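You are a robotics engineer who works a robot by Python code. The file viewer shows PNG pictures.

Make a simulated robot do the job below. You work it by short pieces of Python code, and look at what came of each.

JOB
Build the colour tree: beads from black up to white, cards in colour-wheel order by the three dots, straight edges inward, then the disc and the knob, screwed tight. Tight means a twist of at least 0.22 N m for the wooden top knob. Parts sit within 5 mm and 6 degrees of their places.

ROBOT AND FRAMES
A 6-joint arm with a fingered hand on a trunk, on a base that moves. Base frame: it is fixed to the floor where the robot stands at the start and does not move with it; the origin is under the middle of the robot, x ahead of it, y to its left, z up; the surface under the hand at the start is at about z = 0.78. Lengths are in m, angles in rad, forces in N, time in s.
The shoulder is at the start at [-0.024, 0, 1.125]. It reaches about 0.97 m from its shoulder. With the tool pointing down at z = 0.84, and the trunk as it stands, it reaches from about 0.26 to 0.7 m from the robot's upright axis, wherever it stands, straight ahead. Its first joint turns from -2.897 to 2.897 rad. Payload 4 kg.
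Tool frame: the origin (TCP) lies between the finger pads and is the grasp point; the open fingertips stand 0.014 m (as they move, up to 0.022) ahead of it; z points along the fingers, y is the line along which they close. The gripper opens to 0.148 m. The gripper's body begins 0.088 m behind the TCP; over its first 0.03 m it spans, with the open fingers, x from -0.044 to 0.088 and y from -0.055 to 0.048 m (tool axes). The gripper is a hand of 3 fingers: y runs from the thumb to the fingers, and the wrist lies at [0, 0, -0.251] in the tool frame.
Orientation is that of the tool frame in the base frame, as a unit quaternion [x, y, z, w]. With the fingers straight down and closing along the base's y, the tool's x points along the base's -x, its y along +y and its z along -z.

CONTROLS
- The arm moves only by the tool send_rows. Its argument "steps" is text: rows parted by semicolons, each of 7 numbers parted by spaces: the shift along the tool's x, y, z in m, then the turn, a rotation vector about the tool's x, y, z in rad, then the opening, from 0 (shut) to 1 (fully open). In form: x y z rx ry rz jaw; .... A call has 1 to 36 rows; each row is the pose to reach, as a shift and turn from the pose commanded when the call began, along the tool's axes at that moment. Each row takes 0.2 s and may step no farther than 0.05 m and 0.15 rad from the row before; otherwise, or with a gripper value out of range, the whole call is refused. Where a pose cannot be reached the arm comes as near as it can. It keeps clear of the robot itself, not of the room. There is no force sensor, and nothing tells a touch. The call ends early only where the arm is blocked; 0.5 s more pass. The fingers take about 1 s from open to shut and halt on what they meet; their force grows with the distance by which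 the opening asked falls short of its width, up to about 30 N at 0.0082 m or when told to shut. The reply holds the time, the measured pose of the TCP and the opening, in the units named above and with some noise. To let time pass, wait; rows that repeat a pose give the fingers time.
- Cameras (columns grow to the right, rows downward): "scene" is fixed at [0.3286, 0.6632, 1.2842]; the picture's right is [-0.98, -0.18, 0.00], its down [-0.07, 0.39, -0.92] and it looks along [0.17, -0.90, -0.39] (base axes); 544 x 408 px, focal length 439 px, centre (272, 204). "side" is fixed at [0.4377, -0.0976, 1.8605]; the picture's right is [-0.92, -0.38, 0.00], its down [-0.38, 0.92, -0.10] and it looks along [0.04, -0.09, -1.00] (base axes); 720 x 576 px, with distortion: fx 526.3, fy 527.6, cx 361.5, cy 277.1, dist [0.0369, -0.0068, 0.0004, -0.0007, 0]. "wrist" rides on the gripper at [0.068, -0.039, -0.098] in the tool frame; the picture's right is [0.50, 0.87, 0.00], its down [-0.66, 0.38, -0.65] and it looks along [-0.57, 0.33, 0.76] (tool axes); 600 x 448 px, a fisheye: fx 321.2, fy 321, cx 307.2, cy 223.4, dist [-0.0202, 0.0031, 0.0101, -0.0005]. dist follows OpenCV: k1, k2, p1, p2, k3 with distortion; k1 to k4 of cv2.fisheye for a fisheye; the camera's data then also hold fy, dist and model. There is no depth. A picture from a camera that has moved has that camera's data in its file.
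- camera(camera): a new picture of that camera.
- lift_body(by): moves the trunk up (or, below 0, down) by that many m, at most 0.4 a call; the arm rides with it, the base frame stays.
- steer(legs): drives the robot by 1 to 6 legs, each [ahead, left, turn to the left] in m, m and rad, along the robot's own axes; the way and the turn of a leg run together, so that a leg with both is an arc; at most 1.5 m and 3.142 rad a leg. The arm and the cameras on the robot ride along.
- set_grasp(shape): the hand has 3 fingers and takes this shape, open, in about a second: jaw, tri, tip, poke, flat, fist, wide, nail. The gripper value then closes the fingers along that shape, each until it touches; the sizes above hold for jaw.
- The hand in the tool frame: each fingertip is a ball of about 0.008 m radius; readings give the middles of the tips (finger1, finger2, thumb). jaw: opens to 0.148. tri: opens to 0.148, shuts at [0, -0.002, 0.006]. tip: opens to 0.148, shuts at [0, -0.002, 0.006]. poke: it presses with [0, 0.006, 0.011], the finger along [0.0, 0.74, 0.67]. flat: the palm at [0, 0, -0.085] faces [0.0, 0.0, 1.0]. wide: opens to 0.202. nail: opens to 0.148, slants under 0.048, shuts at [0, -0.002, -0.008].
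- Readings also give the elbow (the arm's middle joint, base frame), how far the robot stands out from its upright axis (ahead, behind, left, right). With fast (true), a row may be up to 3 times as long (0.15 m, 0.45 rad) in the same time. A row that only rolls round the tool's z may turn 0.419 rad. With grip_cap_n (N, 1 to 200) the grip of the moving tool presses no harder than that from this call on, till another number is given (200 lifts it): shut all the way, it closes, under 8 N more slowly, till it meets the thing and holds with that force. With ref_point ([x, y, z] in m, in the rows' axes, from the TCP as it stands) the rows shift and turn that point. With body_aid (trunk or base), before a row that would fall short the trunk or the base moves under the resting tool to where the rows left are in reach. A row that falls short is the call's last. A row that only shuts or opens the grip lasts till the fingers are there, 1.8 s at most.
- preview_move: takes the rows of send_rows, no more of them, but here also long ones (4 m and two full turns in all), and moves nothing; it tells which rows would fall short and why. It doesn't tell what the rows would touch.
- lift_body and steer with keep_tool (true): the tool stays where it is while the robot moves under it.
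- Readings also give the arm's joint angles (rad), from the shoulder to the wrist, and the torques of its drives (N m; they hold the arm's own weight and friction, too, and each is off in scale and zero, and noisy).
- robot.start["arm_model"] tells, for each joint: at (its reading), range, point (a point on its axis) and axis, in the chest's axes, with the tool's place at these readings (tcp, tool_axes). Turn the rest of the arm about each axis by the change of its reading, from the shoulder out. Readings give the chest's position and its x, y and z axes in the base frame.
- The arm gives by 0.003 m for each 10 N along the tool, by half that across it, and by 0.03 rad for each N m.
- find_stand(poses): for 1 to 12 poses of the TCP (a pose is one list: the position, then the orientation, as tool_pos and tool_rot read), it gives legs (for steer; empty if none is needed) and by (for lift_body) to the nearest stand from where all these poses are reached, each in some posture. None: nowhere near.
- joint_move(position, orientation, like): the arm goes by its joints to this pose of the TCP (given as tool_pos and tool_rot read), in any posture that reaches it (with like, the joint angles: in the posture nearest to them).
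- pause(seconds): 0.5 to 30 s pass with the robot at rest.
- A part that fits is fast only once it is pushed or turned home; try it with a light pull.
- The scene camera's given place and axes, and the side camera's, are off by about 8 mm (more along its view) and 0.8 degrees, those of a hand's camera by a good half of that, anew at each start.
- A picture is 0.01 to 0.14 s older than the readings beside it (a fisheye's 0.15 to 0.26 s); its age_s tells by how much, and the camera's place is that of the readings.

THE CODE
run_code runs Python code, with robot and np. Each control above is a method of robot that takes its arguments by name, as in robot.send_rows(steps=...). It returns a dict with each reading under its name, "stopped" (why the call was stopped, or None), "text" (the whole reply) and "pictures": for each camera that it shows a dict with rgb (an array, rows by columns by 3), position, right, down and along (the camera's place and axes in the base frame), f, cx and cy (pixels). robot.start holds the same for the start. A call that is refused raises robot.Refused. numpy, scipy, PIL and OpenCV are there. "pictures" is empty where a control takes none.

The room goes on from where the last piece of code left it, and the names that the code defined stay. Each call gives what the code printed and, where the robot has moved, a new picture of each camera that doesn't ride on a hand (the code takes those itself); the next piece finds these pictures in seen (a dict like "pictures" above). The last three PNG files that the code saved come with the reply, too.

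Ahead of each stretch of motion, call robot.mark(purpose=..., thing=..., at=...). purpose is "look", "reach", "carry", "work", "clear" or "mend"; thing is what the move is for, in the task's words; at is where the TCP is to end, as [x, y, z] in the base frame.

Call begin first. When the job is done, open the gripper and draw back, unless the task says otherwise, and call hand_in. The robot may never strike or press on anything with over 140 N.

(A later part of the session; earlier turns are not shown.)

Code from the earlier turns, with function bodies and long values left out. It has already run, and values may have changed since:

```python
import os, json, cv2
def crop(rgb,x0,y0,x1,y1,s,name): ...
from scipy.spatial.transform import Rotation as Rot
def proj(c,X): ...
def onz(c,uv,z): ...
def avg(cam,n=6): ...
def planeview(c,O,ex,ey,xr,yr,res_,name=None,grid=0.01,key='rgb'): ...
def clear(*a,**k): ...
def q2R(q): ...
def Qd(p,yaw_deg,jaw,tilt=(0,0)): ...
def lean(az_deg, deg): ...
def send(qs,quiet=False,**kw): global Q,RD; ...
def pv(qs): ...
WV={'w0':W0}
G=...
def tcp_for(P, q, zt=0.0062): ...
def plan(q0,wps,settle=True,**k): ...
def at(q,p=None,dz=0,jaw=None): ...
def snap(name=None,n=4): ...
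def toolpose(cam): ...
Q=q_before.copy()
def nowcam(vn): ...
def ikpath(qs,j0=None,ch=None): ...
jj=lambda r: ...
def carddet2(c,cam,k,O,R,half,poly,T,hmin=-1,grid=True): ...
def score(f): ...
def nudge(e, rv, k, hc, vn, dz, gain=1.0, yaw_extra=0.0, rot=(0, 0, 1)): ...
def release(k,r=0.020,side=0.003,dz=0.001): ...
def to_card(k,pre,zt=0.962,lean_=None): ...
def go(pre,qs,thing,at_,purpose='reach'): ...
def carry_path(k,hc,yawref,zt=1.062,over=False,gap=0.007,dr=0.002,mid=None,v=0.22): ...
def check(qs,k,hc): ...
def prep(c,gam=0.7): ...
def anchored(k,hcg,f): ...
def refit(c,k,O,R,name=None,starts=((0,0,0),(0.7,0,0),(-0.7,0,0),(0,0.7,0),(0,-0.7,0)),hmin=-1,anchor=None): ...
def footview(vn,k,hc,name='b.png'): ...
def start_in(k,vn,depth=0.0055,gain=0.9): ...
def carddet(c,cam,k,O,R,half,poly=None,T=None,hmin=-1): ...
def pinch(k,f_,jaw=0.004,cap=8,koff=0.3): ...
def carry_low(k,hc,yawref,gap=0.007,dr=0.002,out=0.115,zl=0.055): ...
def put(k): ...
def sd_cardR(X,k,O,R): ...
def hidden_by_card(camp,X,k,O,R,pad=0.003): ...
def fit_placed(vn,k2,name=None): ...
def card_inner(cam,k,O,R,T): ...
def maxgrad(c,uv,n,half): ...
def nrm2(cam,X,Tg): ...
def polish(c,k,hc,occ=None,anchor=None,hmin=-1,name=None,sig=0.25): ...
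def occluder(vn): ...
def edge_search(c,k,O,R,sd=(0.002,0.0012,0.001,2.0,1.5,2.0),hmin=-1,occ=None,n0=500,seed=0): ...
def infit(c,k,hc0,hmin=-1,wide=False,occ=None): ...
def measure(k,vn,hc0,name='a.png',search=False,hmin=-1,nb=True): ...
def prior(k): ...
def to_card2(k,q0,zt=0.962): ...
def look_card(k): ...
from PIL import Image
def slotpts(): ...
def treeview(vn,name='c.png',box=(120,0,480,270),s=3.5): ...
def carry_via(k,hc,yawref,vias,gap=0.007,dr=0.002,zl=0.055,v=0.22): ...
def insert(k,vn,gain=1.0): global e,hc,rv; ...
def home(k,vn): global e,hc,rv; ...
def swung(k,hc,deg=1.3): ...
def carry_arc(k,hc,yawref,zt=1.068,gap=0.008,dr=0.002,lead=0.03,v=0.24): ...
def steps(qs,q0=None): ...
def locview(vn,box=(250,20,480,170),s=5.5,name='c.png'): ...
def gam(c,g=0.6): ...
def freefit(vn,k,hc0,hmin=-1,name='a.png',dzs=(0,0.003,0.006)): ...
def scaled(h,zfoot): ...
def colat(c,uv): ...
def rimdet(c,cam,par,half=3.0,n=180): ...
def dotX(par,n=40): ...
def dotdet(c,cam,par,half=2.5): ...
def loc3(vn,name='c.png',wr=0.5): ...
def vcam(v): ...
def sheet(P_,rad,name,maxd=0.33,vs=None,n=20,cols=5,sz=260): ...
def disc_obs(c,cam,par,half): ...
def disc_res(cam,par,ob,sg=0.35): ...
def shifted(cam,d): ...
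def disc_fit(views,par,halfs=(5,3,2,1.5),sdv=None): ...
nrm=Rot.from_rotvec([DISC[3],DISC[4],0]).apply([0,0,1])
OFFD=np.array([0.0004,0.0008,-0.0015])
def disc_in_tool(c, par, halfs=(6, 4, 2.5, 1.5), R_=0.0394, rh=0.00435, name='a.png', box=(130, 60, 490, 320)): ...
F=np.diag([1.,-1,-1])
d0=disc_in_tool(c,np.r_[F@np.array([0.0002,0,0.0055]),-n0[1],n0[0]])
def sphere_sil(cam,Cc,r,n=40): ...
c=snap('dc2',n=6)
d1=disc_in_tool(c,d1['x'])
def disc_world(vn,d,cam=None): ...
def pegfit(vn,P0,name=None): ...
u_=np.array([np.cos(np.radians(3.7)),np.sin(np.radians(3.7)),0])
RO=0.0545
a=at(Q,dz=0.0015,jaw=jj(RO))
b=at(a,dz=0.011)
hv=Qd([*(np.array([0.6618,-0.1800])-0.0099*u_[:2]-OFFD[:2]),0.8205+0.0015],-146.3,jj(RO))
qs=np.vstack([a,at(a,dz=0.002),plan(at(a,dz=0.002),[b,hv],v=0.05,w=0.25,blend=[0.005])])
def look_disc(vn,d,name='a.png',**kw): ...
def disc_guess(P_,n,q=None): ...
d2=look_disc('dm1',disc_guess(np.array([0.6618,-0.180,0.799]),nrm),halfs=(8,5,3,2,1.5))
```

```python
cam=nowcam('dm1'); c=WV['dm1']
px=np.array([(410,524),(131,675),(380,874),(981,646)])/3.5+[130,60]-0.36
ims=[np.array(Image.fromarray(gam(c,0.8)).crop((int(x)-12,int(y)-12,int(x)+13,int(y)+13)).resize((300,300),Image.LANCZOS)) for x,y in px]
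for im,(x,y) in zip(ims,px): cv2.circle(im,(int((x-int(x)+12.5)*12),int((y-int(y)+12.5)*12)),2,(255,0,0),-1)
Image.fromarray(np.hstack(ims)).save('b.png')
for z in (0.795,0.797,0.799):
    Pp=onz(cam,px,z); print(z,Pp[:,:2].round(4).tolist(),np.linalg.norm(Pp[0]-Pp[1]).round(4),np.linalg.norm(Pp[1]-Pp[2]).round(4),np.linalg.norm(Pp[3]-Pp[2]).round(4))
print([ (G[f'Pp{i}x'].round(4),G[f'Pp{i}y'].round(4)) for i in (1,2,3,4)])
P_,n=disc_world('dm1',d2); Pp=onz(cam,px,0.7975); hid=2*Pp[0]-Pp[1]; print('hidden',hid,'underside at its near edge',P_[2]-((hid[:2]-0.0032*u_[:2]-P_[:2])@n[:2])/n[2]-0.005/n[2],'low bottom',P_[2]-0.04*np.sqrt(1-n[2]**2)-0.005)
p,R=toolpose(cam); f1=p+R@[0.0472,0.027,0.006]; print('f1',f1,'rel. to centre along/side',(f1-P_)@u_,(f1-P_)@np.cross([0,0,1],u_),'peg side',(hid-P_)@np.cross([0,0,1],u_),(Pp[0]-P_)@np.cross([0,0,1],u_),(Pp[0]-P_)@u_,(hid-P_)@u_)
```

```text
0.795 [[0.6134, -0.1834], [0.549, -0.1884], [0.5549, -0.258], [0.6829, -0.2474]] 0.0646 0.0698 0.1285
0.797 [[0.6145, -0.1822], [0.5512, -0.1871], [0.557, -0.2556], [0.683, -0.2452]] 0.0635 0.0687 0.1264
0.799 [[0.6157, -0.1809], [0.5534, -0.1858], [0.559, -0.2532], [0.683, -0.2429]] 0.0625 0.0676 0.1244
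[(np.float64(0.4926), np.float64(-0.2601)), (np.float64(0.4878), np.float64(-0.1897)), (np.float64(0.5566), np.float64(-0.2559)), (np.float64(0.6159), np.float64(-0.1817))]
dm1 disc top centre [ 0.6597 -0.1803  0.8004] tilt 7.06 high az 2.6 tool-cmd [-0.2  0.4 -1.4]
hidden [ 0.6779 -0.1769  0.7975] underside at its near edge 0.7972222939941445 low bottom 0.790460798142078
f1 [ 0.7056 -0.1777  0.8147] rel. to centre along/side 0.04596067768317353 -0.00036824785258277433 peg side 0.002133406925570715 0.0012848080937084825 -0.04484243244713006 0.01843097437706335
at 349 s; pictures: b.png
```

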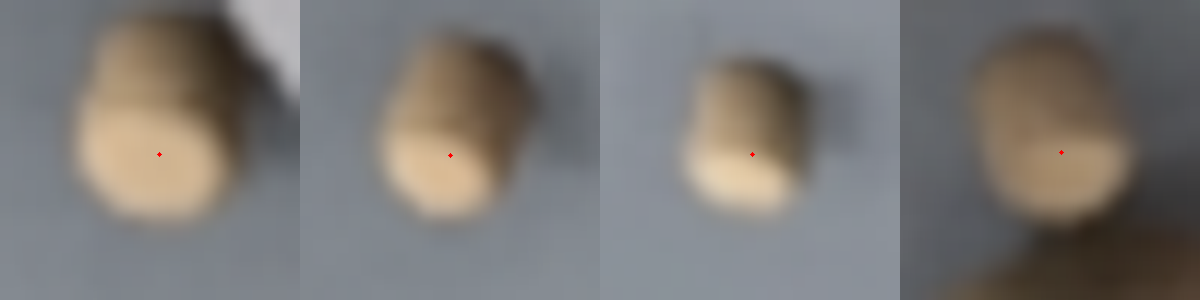

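```python
v_=np.cross([0,0,1],u_)
a=at(Q,Q[:3]-u_*0.0028+v_*0.0015+[0,0,-0.001]); b=at(a,dz=-0.0075)
send(plan(Q,[a,b],v=0.025,blend=[0.0015]))
n_exp=np.array([0.1*u_[0],0.1*u_[1],1]); n_exp/=np.linalg.norm(n_exp)
d3=look_disc('dm2',disc_guess(np.array([0.660,-0.1803,0.8045]),n_exp),halfs=(12,8,5,3,2,1.5))
```

```text
t=350.5 pos=[ 0.6472 -0.179   0.8133] yaw=-146.8 tilt=[-0.6 -0.1] err_mm=[-1.4  1.1 -0.2] w=0.0923 stop=None
   tips [[0.0483, 0.0275, 0.0055], [-0.0471, 0.0266, 0.0063], [-0.0006, -0.054, 0.0059]] j [0.218, 0.941, 0.0, 1.251, 0.03, 0.819, 0.754] tq [1.6, -24.2, -0.77, -6.13, 0.19, 0.19, 0.05]
top centre [ 9.84  7.32 10.89] normal [-0.0309  0.0058 -0.9995] top edge z at f1,f2,th [10.2 12.3 10.9] sd [0.13 0.08 0.17 3.27 2.82] (49, 16) 0.36
dm2 disc top centre [ 0.6598 -0.18    0.8021] tilt 1.55 high az 28.3 tool-cmd [-1.1  0.9 -0.6]
at 351 s; pictures: scene, side, a.png
```

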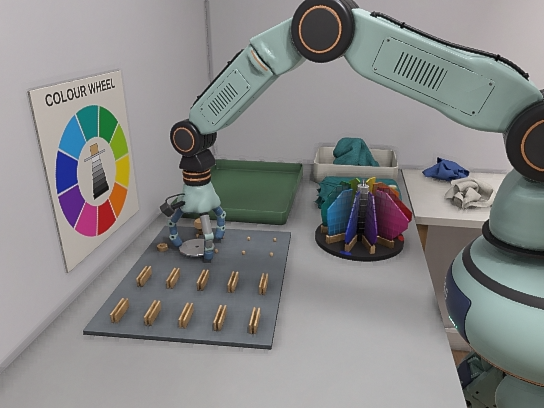

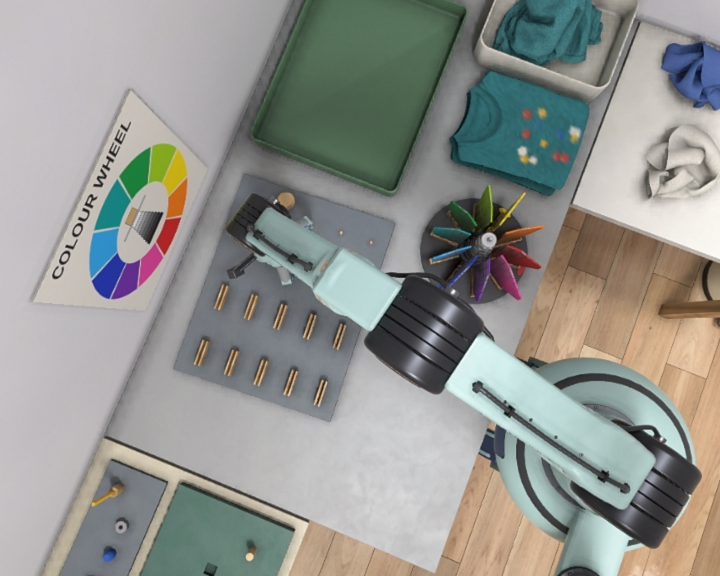

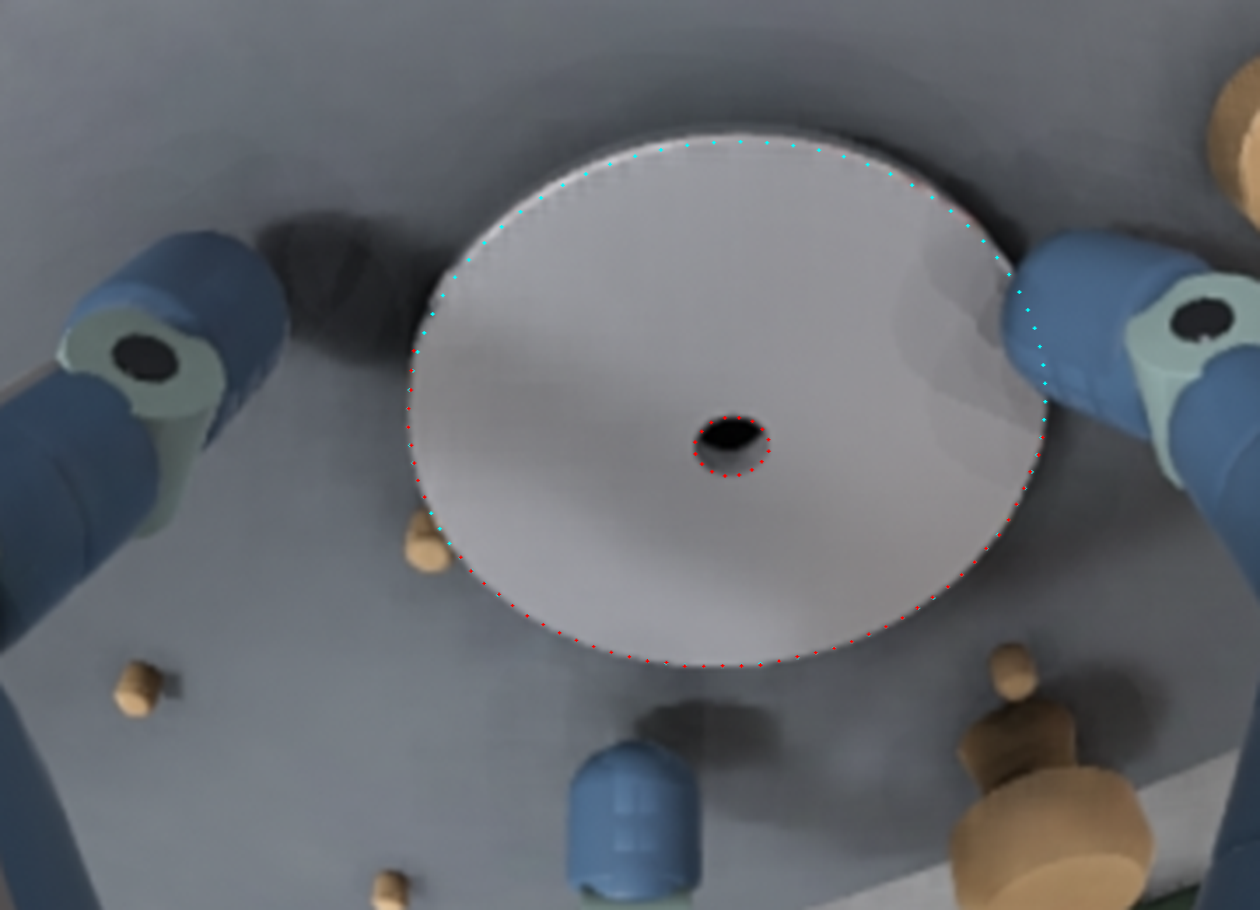

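```python
b=at(Q,Q[:3]-u_*0.002+[0,0,-0.003]); send(plan(Q,[b],v=0.02))
n_exp=np.array([0.06*u_[0],0.06*u_[1],1]); n_exp/=np.linalg.norm(n_exp)
d3=look_disc('dm3',disc_guess(np.array([0.6595,-0.180,0.8035]),n_exp),halfs=(12,8,5,3,2,1.5))
```

```text
t=351.4 pos=[ 0.6475 -0.1785  0.809 ] yaw=-146.8 tilt=[-0.6 -0.1] err_mm=[ 0.9  1.8 -1.5] w=0.093 stop=None
   tips [[0.0483, 0.0275, 0.0055], [-0.0471, 0.0266, 0.0063], [-0.0006, -0.054, 0.0059]] j [0.218, 0.944, 0.0, 1.257, 0.03, 0.81, 0.754] tq [1.67, -22.8, -0.83, -6.05, 0.19, 0.33, 0.06]
top centre [10.69  9.36  4.35] normal [ 0.1014  0.1218 -0.9874] top edge z at f1,f2,th [ 8.1  1.  -2.8] sd [0.13 0.1  0.18 2.98 2.79] (48, 14) 0.37
dm3 disc top centre [ 0.6614 -0.181   0.8048] tilt 8.89 high az 166.1 tool-cmd [ 0.7  1.3 -1.4]
at 351 s; pictures: scene, side, a.png
```

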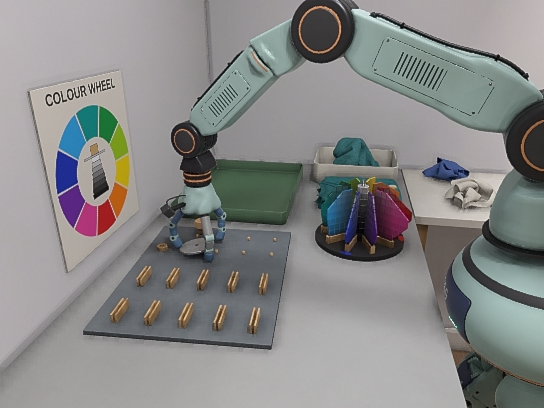

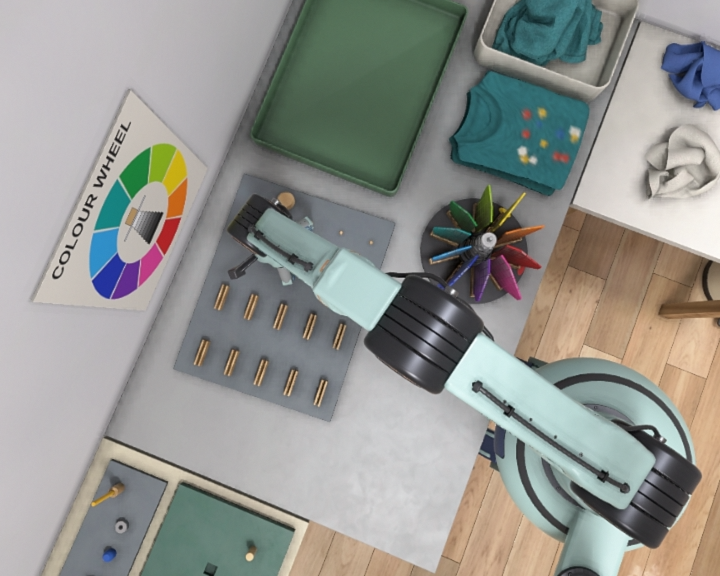

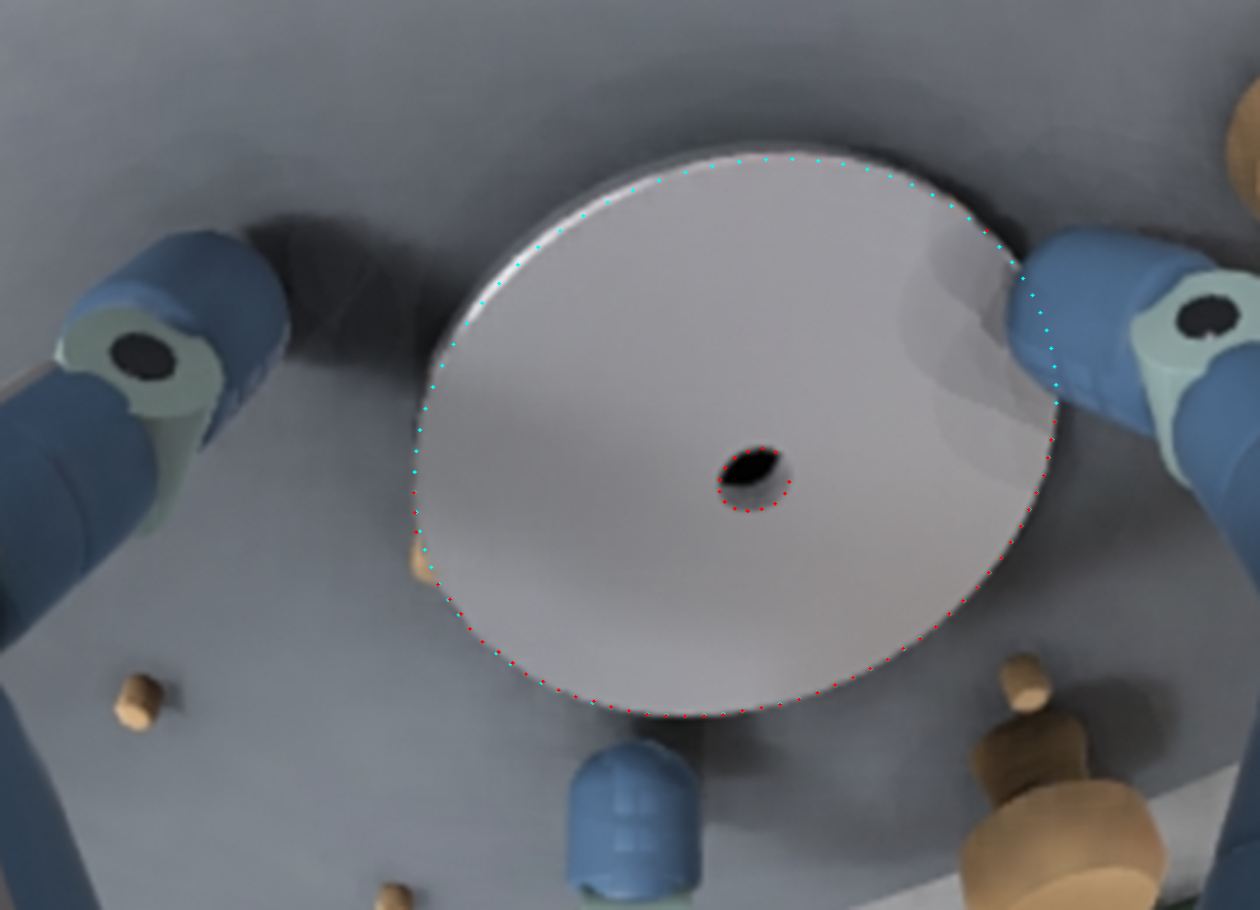

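```python
b=at(Q,Q[:3]-u_*0.0055-v_*0.0017+[0,0,0.0004]); send(plan(Q,[b],v=0.015))
d3=look_disc('dm4',d3['x'],halfs=(10,8,5,3,2,1.5))
```

```text
t=352.4 pos=[ 0.6416 -0.1824  0.8098] yaw=-146.8 tilt=[-0.5 -0.2] err_mm=[ 0.3 -0.1 -1.1] w=0.094 stop=None
   tips [[0.048, 0.027, 0.0063], [-0.0471, 0.0266, 0.0063], [-0.0006, -0.054, 0.0059]] j [0.223, 0.93, 0.0, 1.286, 0.031, 0.792, 0.747] tq [2.05, -21.76, -1.1, -5.04, 0.06, 0.46, 0.12]
top centre [15.47 12.52  4.74] normal [ 0.1092  0.2909 -0.9505] top edge z at f1,f2,th [  9.2   1.3 -13.1] sd [0.16 0.11 0.2  2.61 2.56] (43, 14) 0.38
dm4 disc top centre [ 0.6615 -0.1843  0.8051] tilt 17.69 high az 144.8 tool-cmd [ 0.5 -0.  -1.1]
at 352 s; pictures: scene, side, a.png
```

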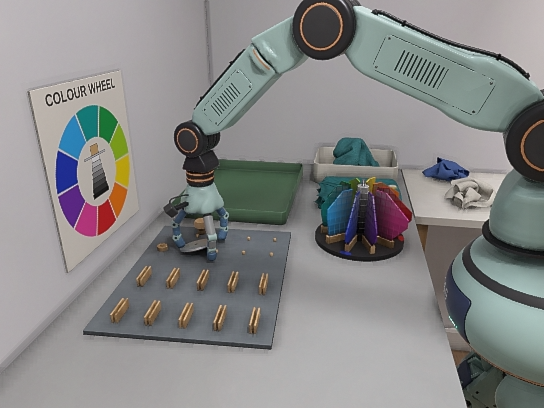

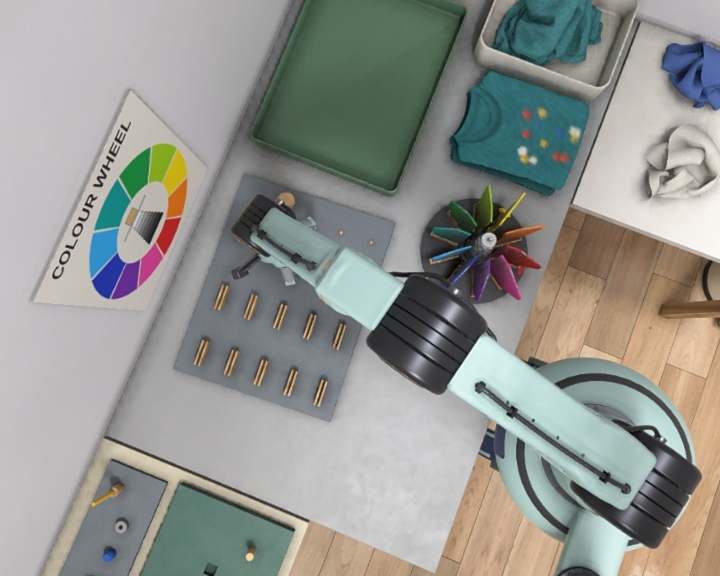

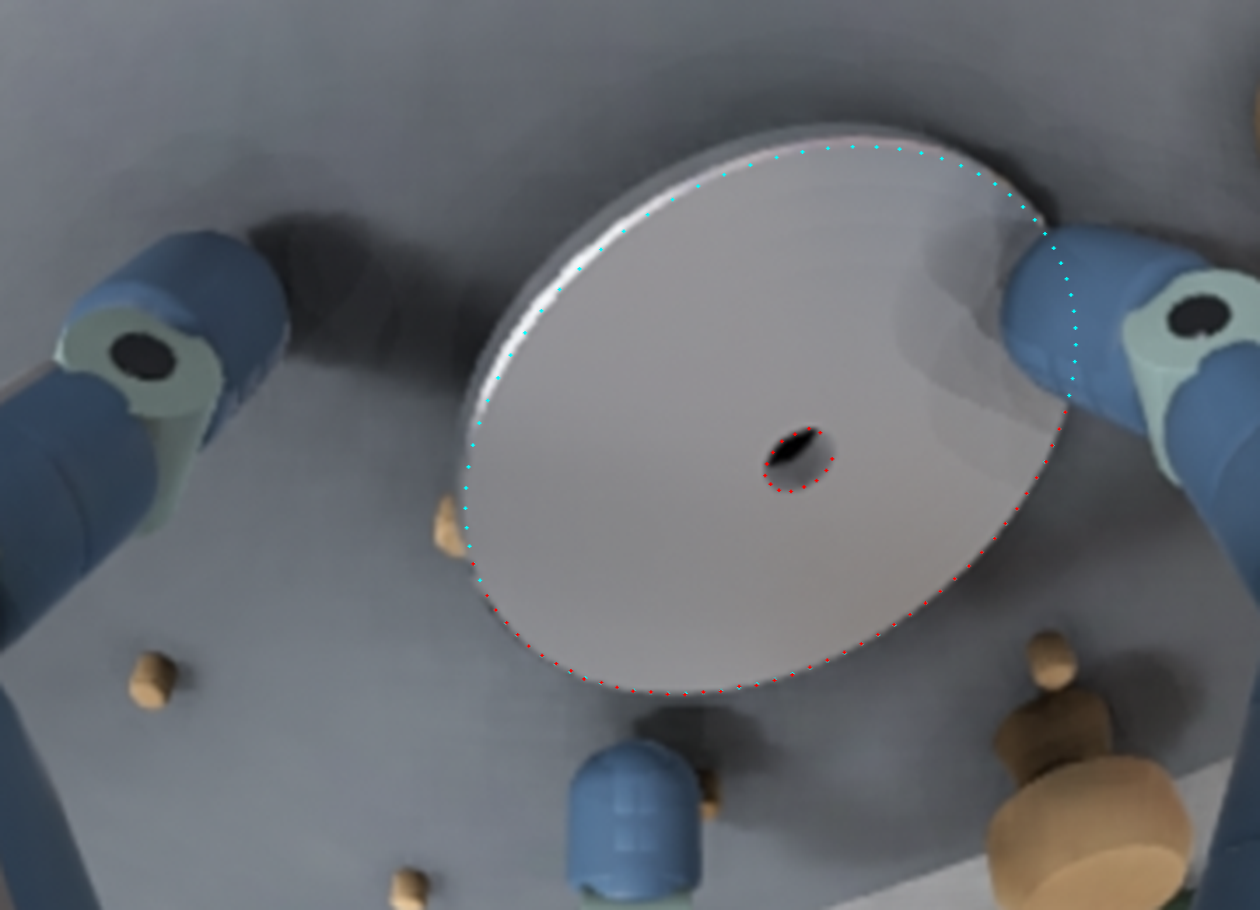

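```python
a=at(Q,Q[:3]+u_*0.005+v_*0.0015+[0,0,0.004]); b=Qd([0.6595-OFFD[0],-0.1830-OFFD[1],Q[2]+0.006],-150.5,jj(RO))
send(plan(Q,[a,b],v=0.025,w=0.15,blend=[0.003]))
n_exp=Rot.from_rotvec(np.radians(7.2)*np.array([np.sin(np.radians(12)),-np.cos(np.radians(12)),0])).apply([0,0,1])
d3=look_disc('dm5',disc_guess(np.array([0.6595,-0.183,0.800]),n_exp),halfs=(12,8,5,3,2,1.5))
```

```text
t=353.8 pos=[ 0.6584 -0.1829  0.8155] yaw=-150.5 tilt=[-0.4  0. ] err_mm=[-0.7  0.9 -1.4] w=0.0926 stop=None
   tips [[0.0466, 0.0269, 0.0053], [-0.0471, 0.0266, 0.0063], [-0.0006, -0.054, 0.0059]] j [0.22, 0.963, 0.0, 1.192, 0.028, 0.855, 0.82] tq [0.88, -24.1, -1.07, -6.57, 0.18, -0.05, 0.03]
top centre [ 2.48  0.71 15.52] normal [-0.1212 -0.0483 -0.9915] top edge z at f1,f2,th [10.6 19.1 17.8] sd [0.1  0.07 0.13 2.79 2.88] (58, 16) 0.51
dm5 disc top centre [ 0.6609 -0.1826  0.7999] tilt 7.47 high az 4.9 tool-cmd [-0.7  0.7 -1.5]
at 354 s; pictures: scene, side, a.png
```

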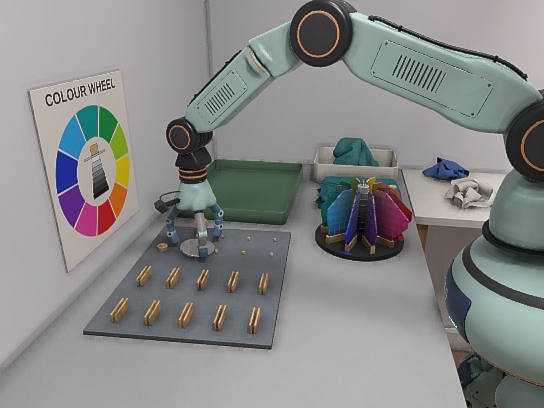

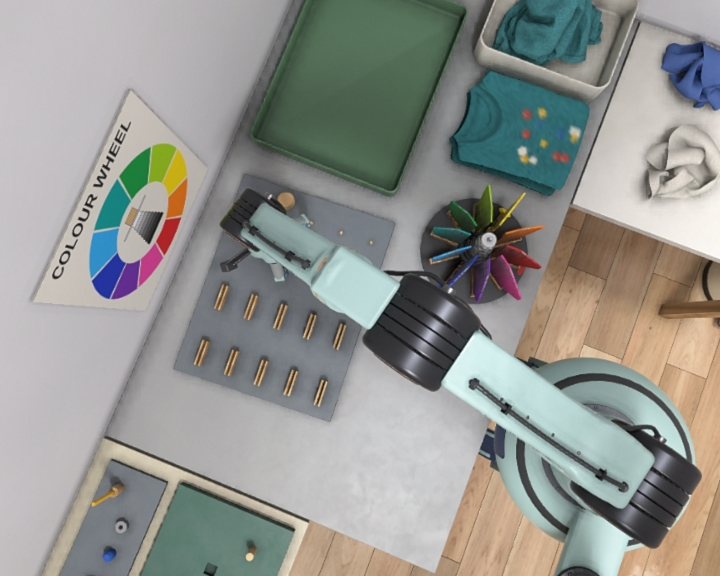

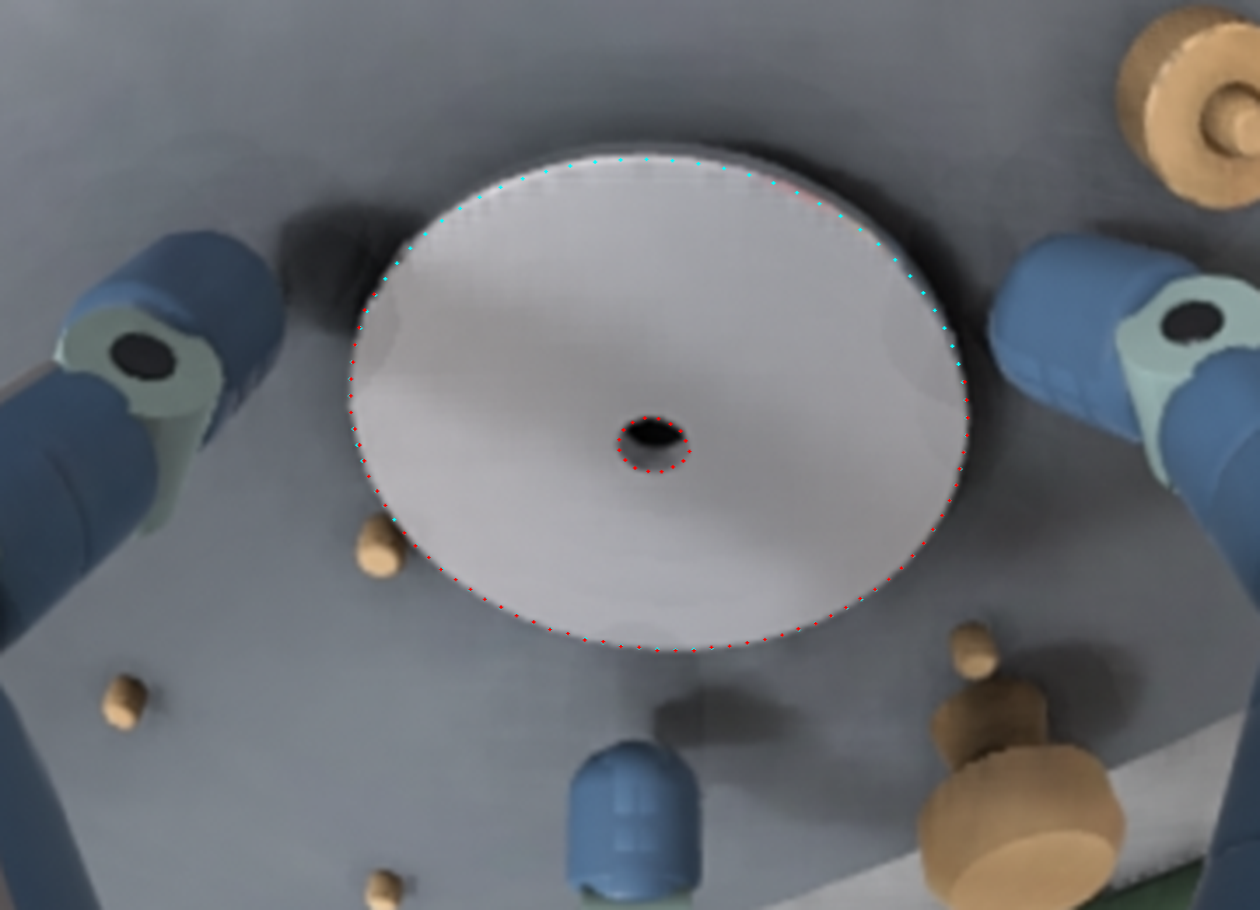

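```python
cam=nowcam('dm5'); P_,n=disc_world('dm5',d3); p,R=toolpose(cam); off=p-Q[:3]
ZTR=P_[2]-0.04*np.sqrt(1-n[2]**2)-0.005; PG2=onz(cam,np.array([[380,556]])/3.5+[130,60]-0.36,ZTR+0.0076).ravel()
w_=np.r_[(P_-PG2)[:2],0]; dist=np.linalg.norm(w_); w_/=dist; azw=np.degrees(np.arctan2(w_[1],w_[0])); print(ZTR,PG2,dist,azw)
RO=0.050
def prop_pose(th,rho,s=0.0003,hlow=0.0098,ro=RO,xb=None):
    B=np.r_[PG2[:2],ZTR]+w_*((0.00315+0.005*np.sin(th)) if xb is None else xb); e1=w_*np.cos(th)+[0,0,np.sin(th)]; n1=-w_*np.sin(th)+[0,0,np.cos(th)]
    f1=B+e1*(0.080+rho)+n1*s; ph=np.arcsin((f1[2]-ZTR-hlow)/(1.5*ro)); cen=f1-ro*(w_*np.cos(ph)+[0,0,np.sin(ph)])
    q=Qd([0,0,0],azw-150,jj(ro),lean(azw+180,np.degrees(ph))+[0.35,0]); q[:3]=tcp_for(cen,q,0.0059)-off; return q
A=prop_pose(np.radians(7.3),0.010,xb=dist-0.040+0.0007); print(A,np.degrees(A[3:6]))
send(plan(Q,[at(A,dz=0.004,jaw=jj(0.052)),A],v=0.03,blend=[0.002]))
d3=look_disc('dm6',disc_guess(P_,n),halfs=(8,5,3,2,1.5))
```

```text
dm5 disc top centre [ 0.6609 -0.1826  0.7999] tilt 7.47 high az 4.9 tool-cmd [-0.7  0.7 -1.5]
0.7897098372243644 [ 0.6177 -0.1811  0.7973] 0.04320158284659553 -1.9757704247175512
[ 0.6614 -0.1833  0.8075 -2.6525  0.0052 -0.0258  0.5676] [-151.9758    0.2991   -1.4763]
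t=354.8 pos=[ 0.6612 -0.1823  0.8068] yaw=-152.2 tilt=[-0.1 -1.4] err_mm=[-0.2  1.  -0.7] w=0.0838 stop=None
   tips [[0.0433, 0.0248, 0.0063], [-0.0431, 0.0248, 0.0058], [0.0004, -0.05, 0.0058]] j [0.222, 0.976, 0.0, 1.197, 0.042, 0.817, 0.84] tq [1.73, -24.74, -0.44, -6.05, 0.19, -0.03, 0.09]
top centre [-1.65 -1.05  6.24] normal [-0.1021 -0.0351 -0.9942] top edge z at f1,f2,th [1.8 8.9 7.4] sd [0.11 0.08 0.12 2.9  2.65] (57, 14) 0.65
dm6 disc top centre [ 0.6595 -0.1826  0.8005] tilt 7.54 high az 6.0 tool-cmd [-0.1  0.6 -0.7]
at 355 s; pictures: scene, side, a.png
```

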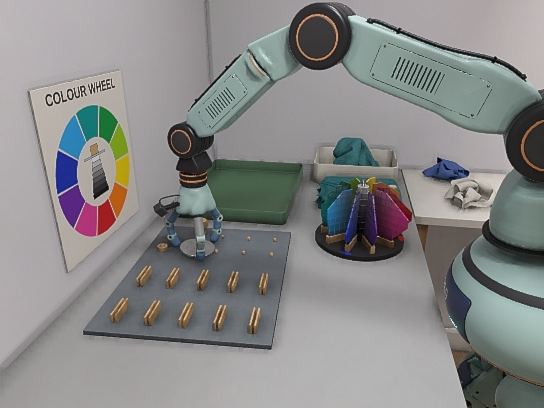

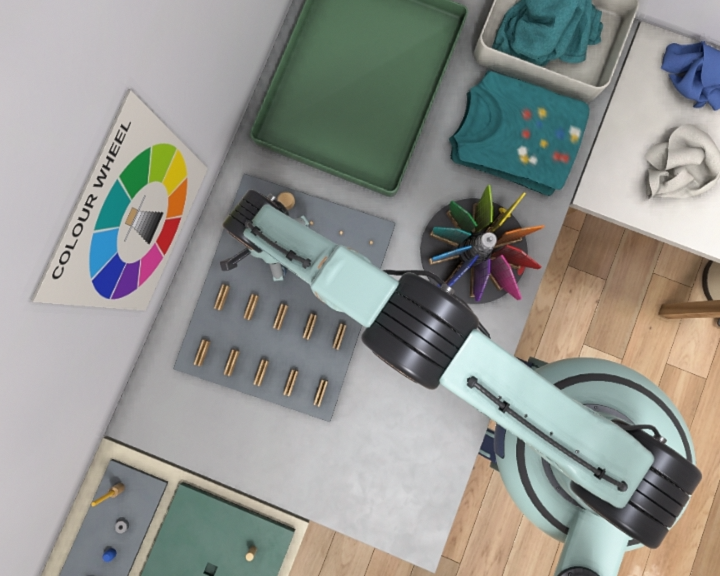

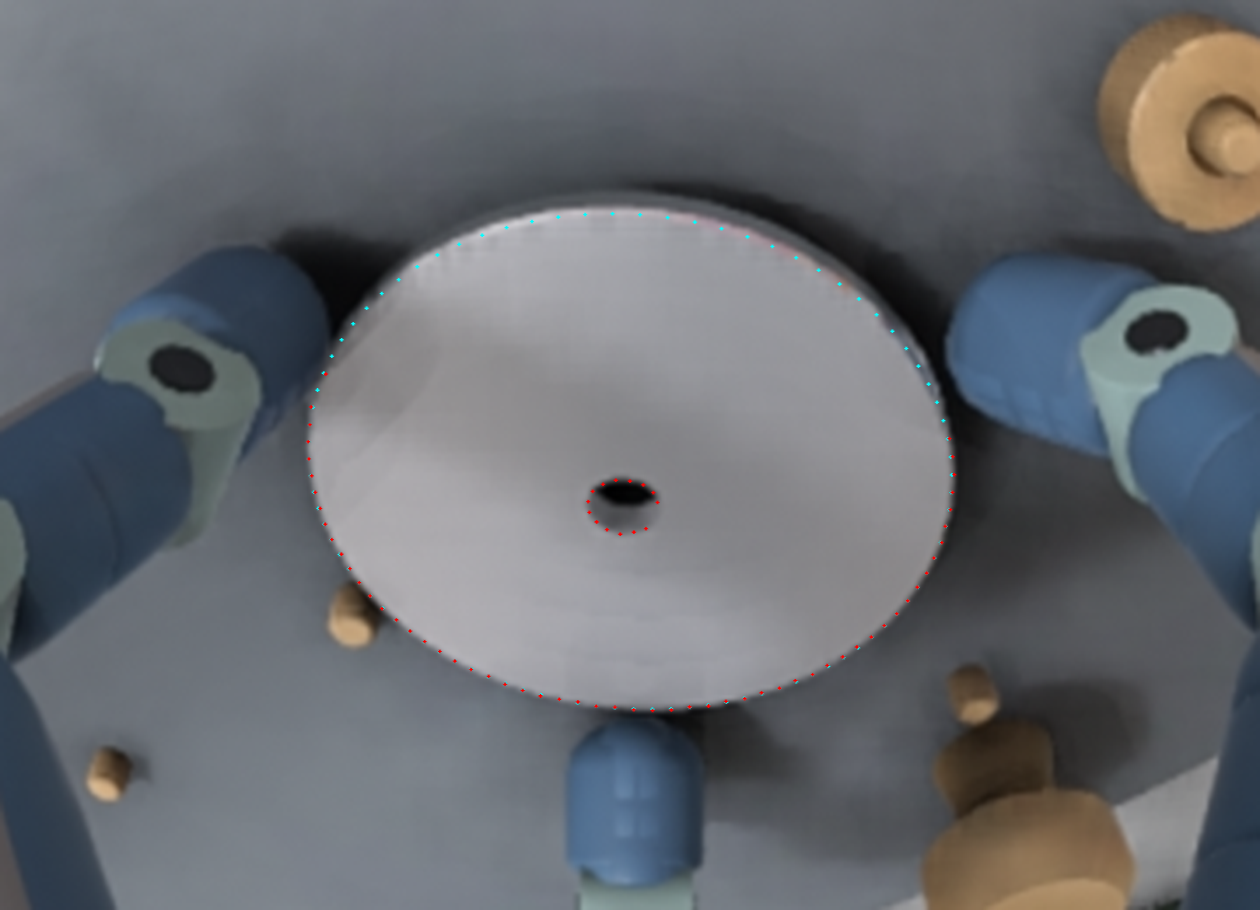

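```python
P_,n=disc_world('dm6',d3); cam=nowcam('dm6'); ZTR=P_[2]-0.04*np.sqrt(1-n[2]**2)-0.005
ims=[]
for vn,d in (('dm1',d2),('dm6',d3)):
    Pd,nd=disc_world(vn,d); zt=Pd[2]-0.04*np.sqrt(1-nd[2]**2)-0.005
    for dz in (0.0076,0.0):
        ims.append(planeview({**nowcam(vn),'rgb':gam(WV[vn],0.6)},[Pd[0],Pd[1],zt+dz],[1,0,0],[0,1,0],(-0.058,-0.028),(-0.015,0.015),0.00006,grid=0.005))
Image.fromarray(np.vstack([np.hstack(ims[:2]),np.hstack(ims[2:])])).save('a.png')
```

```text
dm6 disc top centre [ 0.6595 -0.1826  0.8005] tilt 7.54 high az 6.0 tool-cmd [-0.1  0.6 -0.7]
dm1 disc top centre [ 0.6597 -0.1803  0.8004] tilt 7.06 high az 2.6 tool-cmd [-0.2  0.4 -1.4]
dm6 disc top centre [ 0.6595 -0.1826  0.8005] tilt 7.54 high az 6.0 tool-cmd [-0.1  0.6 -0.7]
at 355 s; pictures: a.png
```

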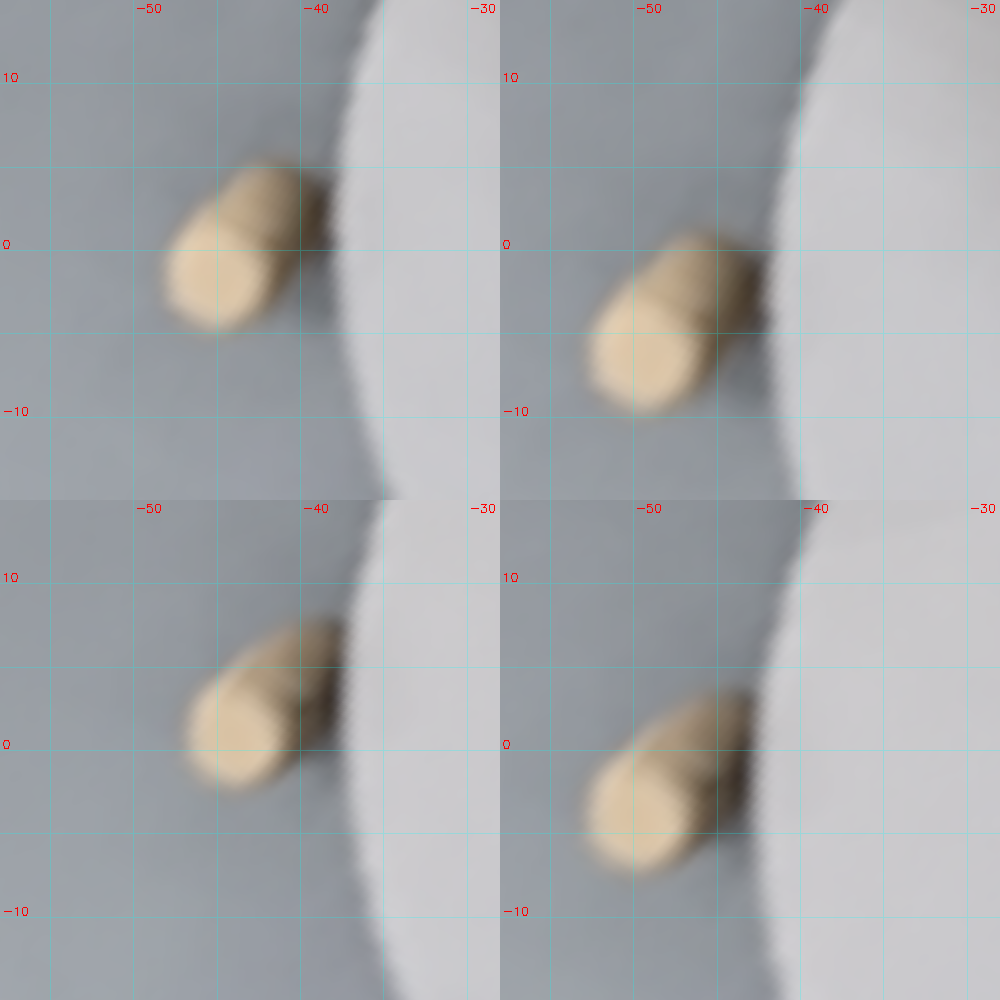

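```python
p,R=toolpose(cam); off=p-Q[:3]; PG2=P_+[-0.0443,0.0005,0]; azw=-1.4; w_=np.array([np.cos(np.radians(azw)),np.sin(np.radians(azw)),0])
B0=prop_pose(np.radians(7.2),0.0025,s=-0.0005)
wps=[prop_pose(np.radians(t),0.0025,s=-0.0003) for t in (9,13,18,23)]
print(((B0-Q)[:3]*1000).round(1),np.degrees(B0[3:6]).round(1),np.degrees(wps[-1][3:6]).round(1),wps[-1][:3])
qs=plan(Q,[B0]+wps,v=0.03,w=0.2,blend=[0.0015,0.002,0.002,0.002]); print(len(qs),pv(qs),steps(qs),ikpath(qs)[:,5].min())
print(clear(wps[-1][:3]+off,q2R(wps[-1]),RO,skip=['disc'],n=4))
send(qs)
th=np.radians(23); n_exp=-w_*np.sin(th)+[0,0,np.cos(th)]; Pe=np.r_[PG2[:2],ZTR]+w_*(0.00315+0.005*np.sin(th))+0.04*(w_*np.cos(th)+[0,0,np.sin(th)])+0.005*n_exp
d4=look_disc('dm7',disc_guess(Pe,n_exp),halfs=(12,8,5,3,2,1.5))
```

```text
[-10.4  -0.3  -0.8] [-151.4    0.3   -0. ] [-151.4   -0.1  -17.2] [ 0.647  -0.1835  0.8138]
11 every row is in reach (np.float64(0.00533751825008046), np.float64(0.03702675350684569)) 0.33237052077211443
[(11.2, 'peg5', 'f2'), (29.2, 'stand', 'f1'), (29.6, 'peg3', 'th'), (42.9, 'knob', 'f2')]
t=357.2 pos=[ 0.6466 -0.1831  0.8129] yaw=-151.6 tilt=[ -0.5 -17.1] err_mm=[-0.4  0.4 -0.9] w=0.0841 stop=None
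   tips [[0.0433, 0.0248, 0.0063], [-0.0431, 0.0248, 0.0058], [0.0004, -0.05, 0.0058]] j [0.25, 0.813, 0.0, 1.595, 0.3, 0.325, 0.56] tq [1.26, -22.21, -0.8, -6.01, 0.29, -0.11, 0.04]
Traceback (most recent call last):
  File "code256", line 10, in <module>
    d4=look_disc('dm7',disc_guess(Pe,n_exp),halfs=(12,8,5,3,2,1.5))
  File "code248", line 10, in look_disc
    c=snap(vn,n=6); d=disc_in_tool(c,d,name=name,**kw); disc_world(vn,d); return d
                      ~~~~~~~~~~~~^^^^^^^^^^^^^^^^^^^^
  File "code243", line 12, in disc_in_tool
    sd=np.sqrt(np.diag(np.linalg.inv(s.jac.T@s.jac))); P_=F@x[:3]; n_=F@Rot.from_rotvec([x[3],x[4],0]).apply([0,0,1])
                       ~~~~~~~~~~~~~^^^^^^^^^^^^^^^
numpy.linalg.LinAlgError: Singular matrix
at 357 s; pictures: scene, side
```

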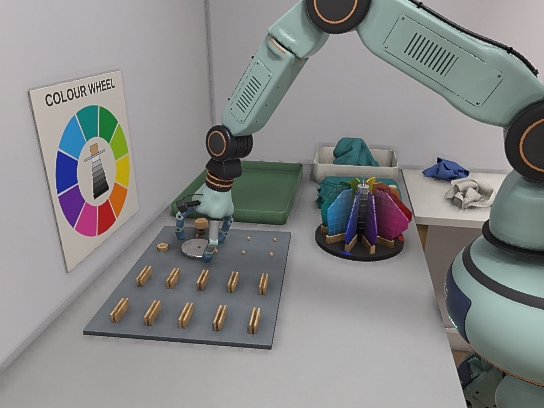

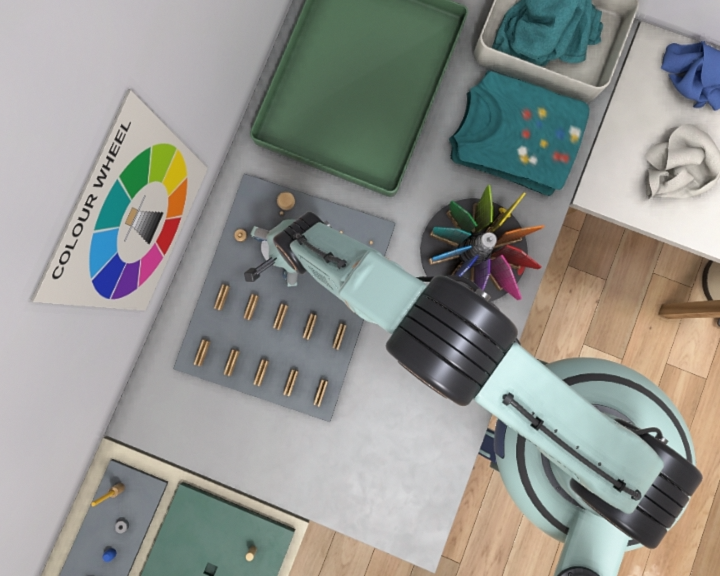

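```python
c=WV['dm7']; crop(gam(c,0.8),130,40,490,320,3.5,'b.png')
d4=disc_in_tool(c,disc_guess(P_+[-0.001,0,0],n),halfs=(12,8,5,3,2,1.5),box=(130,40,490,320)); disc_world('dm7',d4)
```

```text
top centre [ 5.33  2.15 13.98] normal [ 0.1286  0.0913 -0.9875] top edge z at f1,f2,th [19.4 10.4  9.4] sd [0.1  0.1  0.18 3.14 4.09] (39, 16) 0.35
dm7 disc top centre [ 0.6561 -0.1825  0.8009] tilt 8.12 high az 3.9 tool-cmd [-0.5  0.4 -1.2]
at 357 s; pictures: b.png, a.png
```

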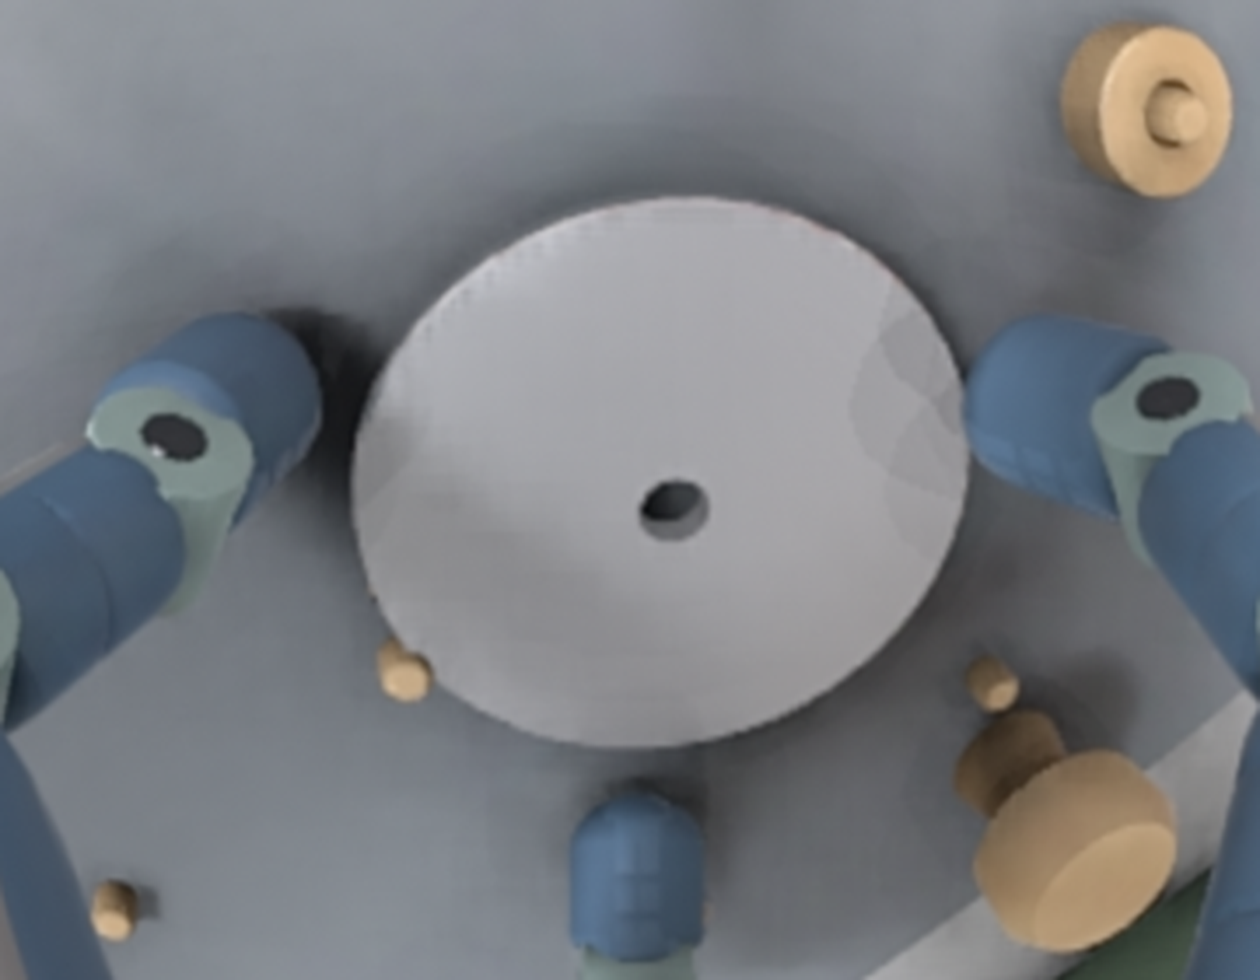

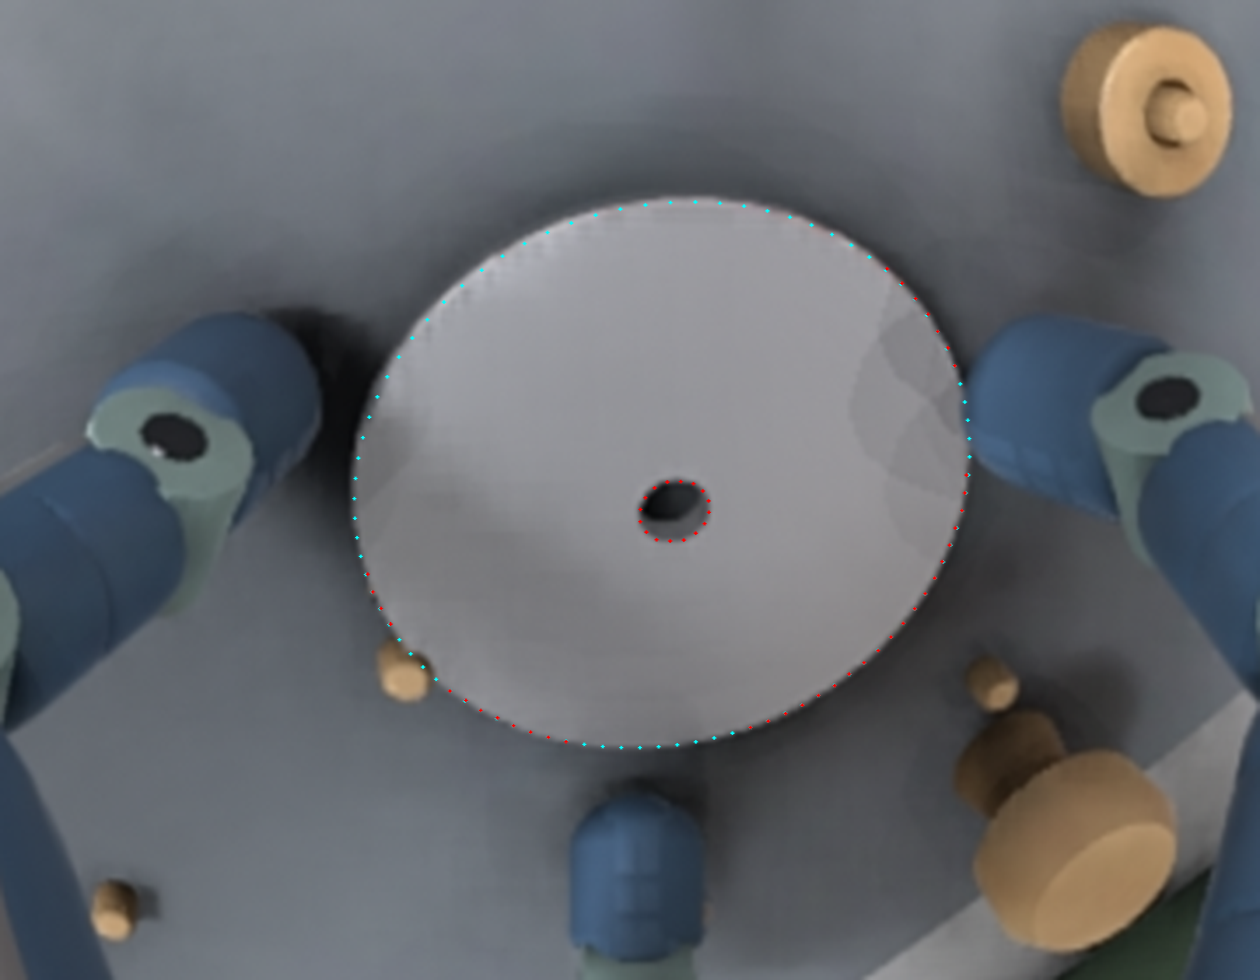

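```python
d4=look_disc('dm7b',d4['x'],box=(130,40,490,320))
ims=[]
for vn,d in (('dm6',d3),('dm7b',d4)):
    ims.append(planeview({**nowcam(vn),'rgb':gam(WV[vn],0.6)},[0,0,0.7972],[1,0,0],[0,1,0],(0.60,0.76),(-0.225,-0.135),0.000125,grid=0.01))
Image.fromarray(np.vstack(ims)).save('a.png')
S3_=avg('scene'); crop(S3_['rgb'],145,205,255,275,11,'b.png')
print(WV['dm7']['spread'],WV['dm7b']['spread'])
```

```text
top centre [ 5.33  2.18 14.04] normal [ 0.1299  0.0918 -0.9873] top edge z at f1,f2,th [19.6 10.4  9.4] sd [0.1  0.09 0.16 3.18 3.98] (41, 16) 0.39
dm7b disc top centre [ 0.6561 -0.1826  0.8009] tilt 8.03 high az 3.9 tool-cmd [-0.5  0.4 -1.2]
[0. 0. 0.] [0. 0. 0.]
at 357 s; pictures: a.png, b.png
```

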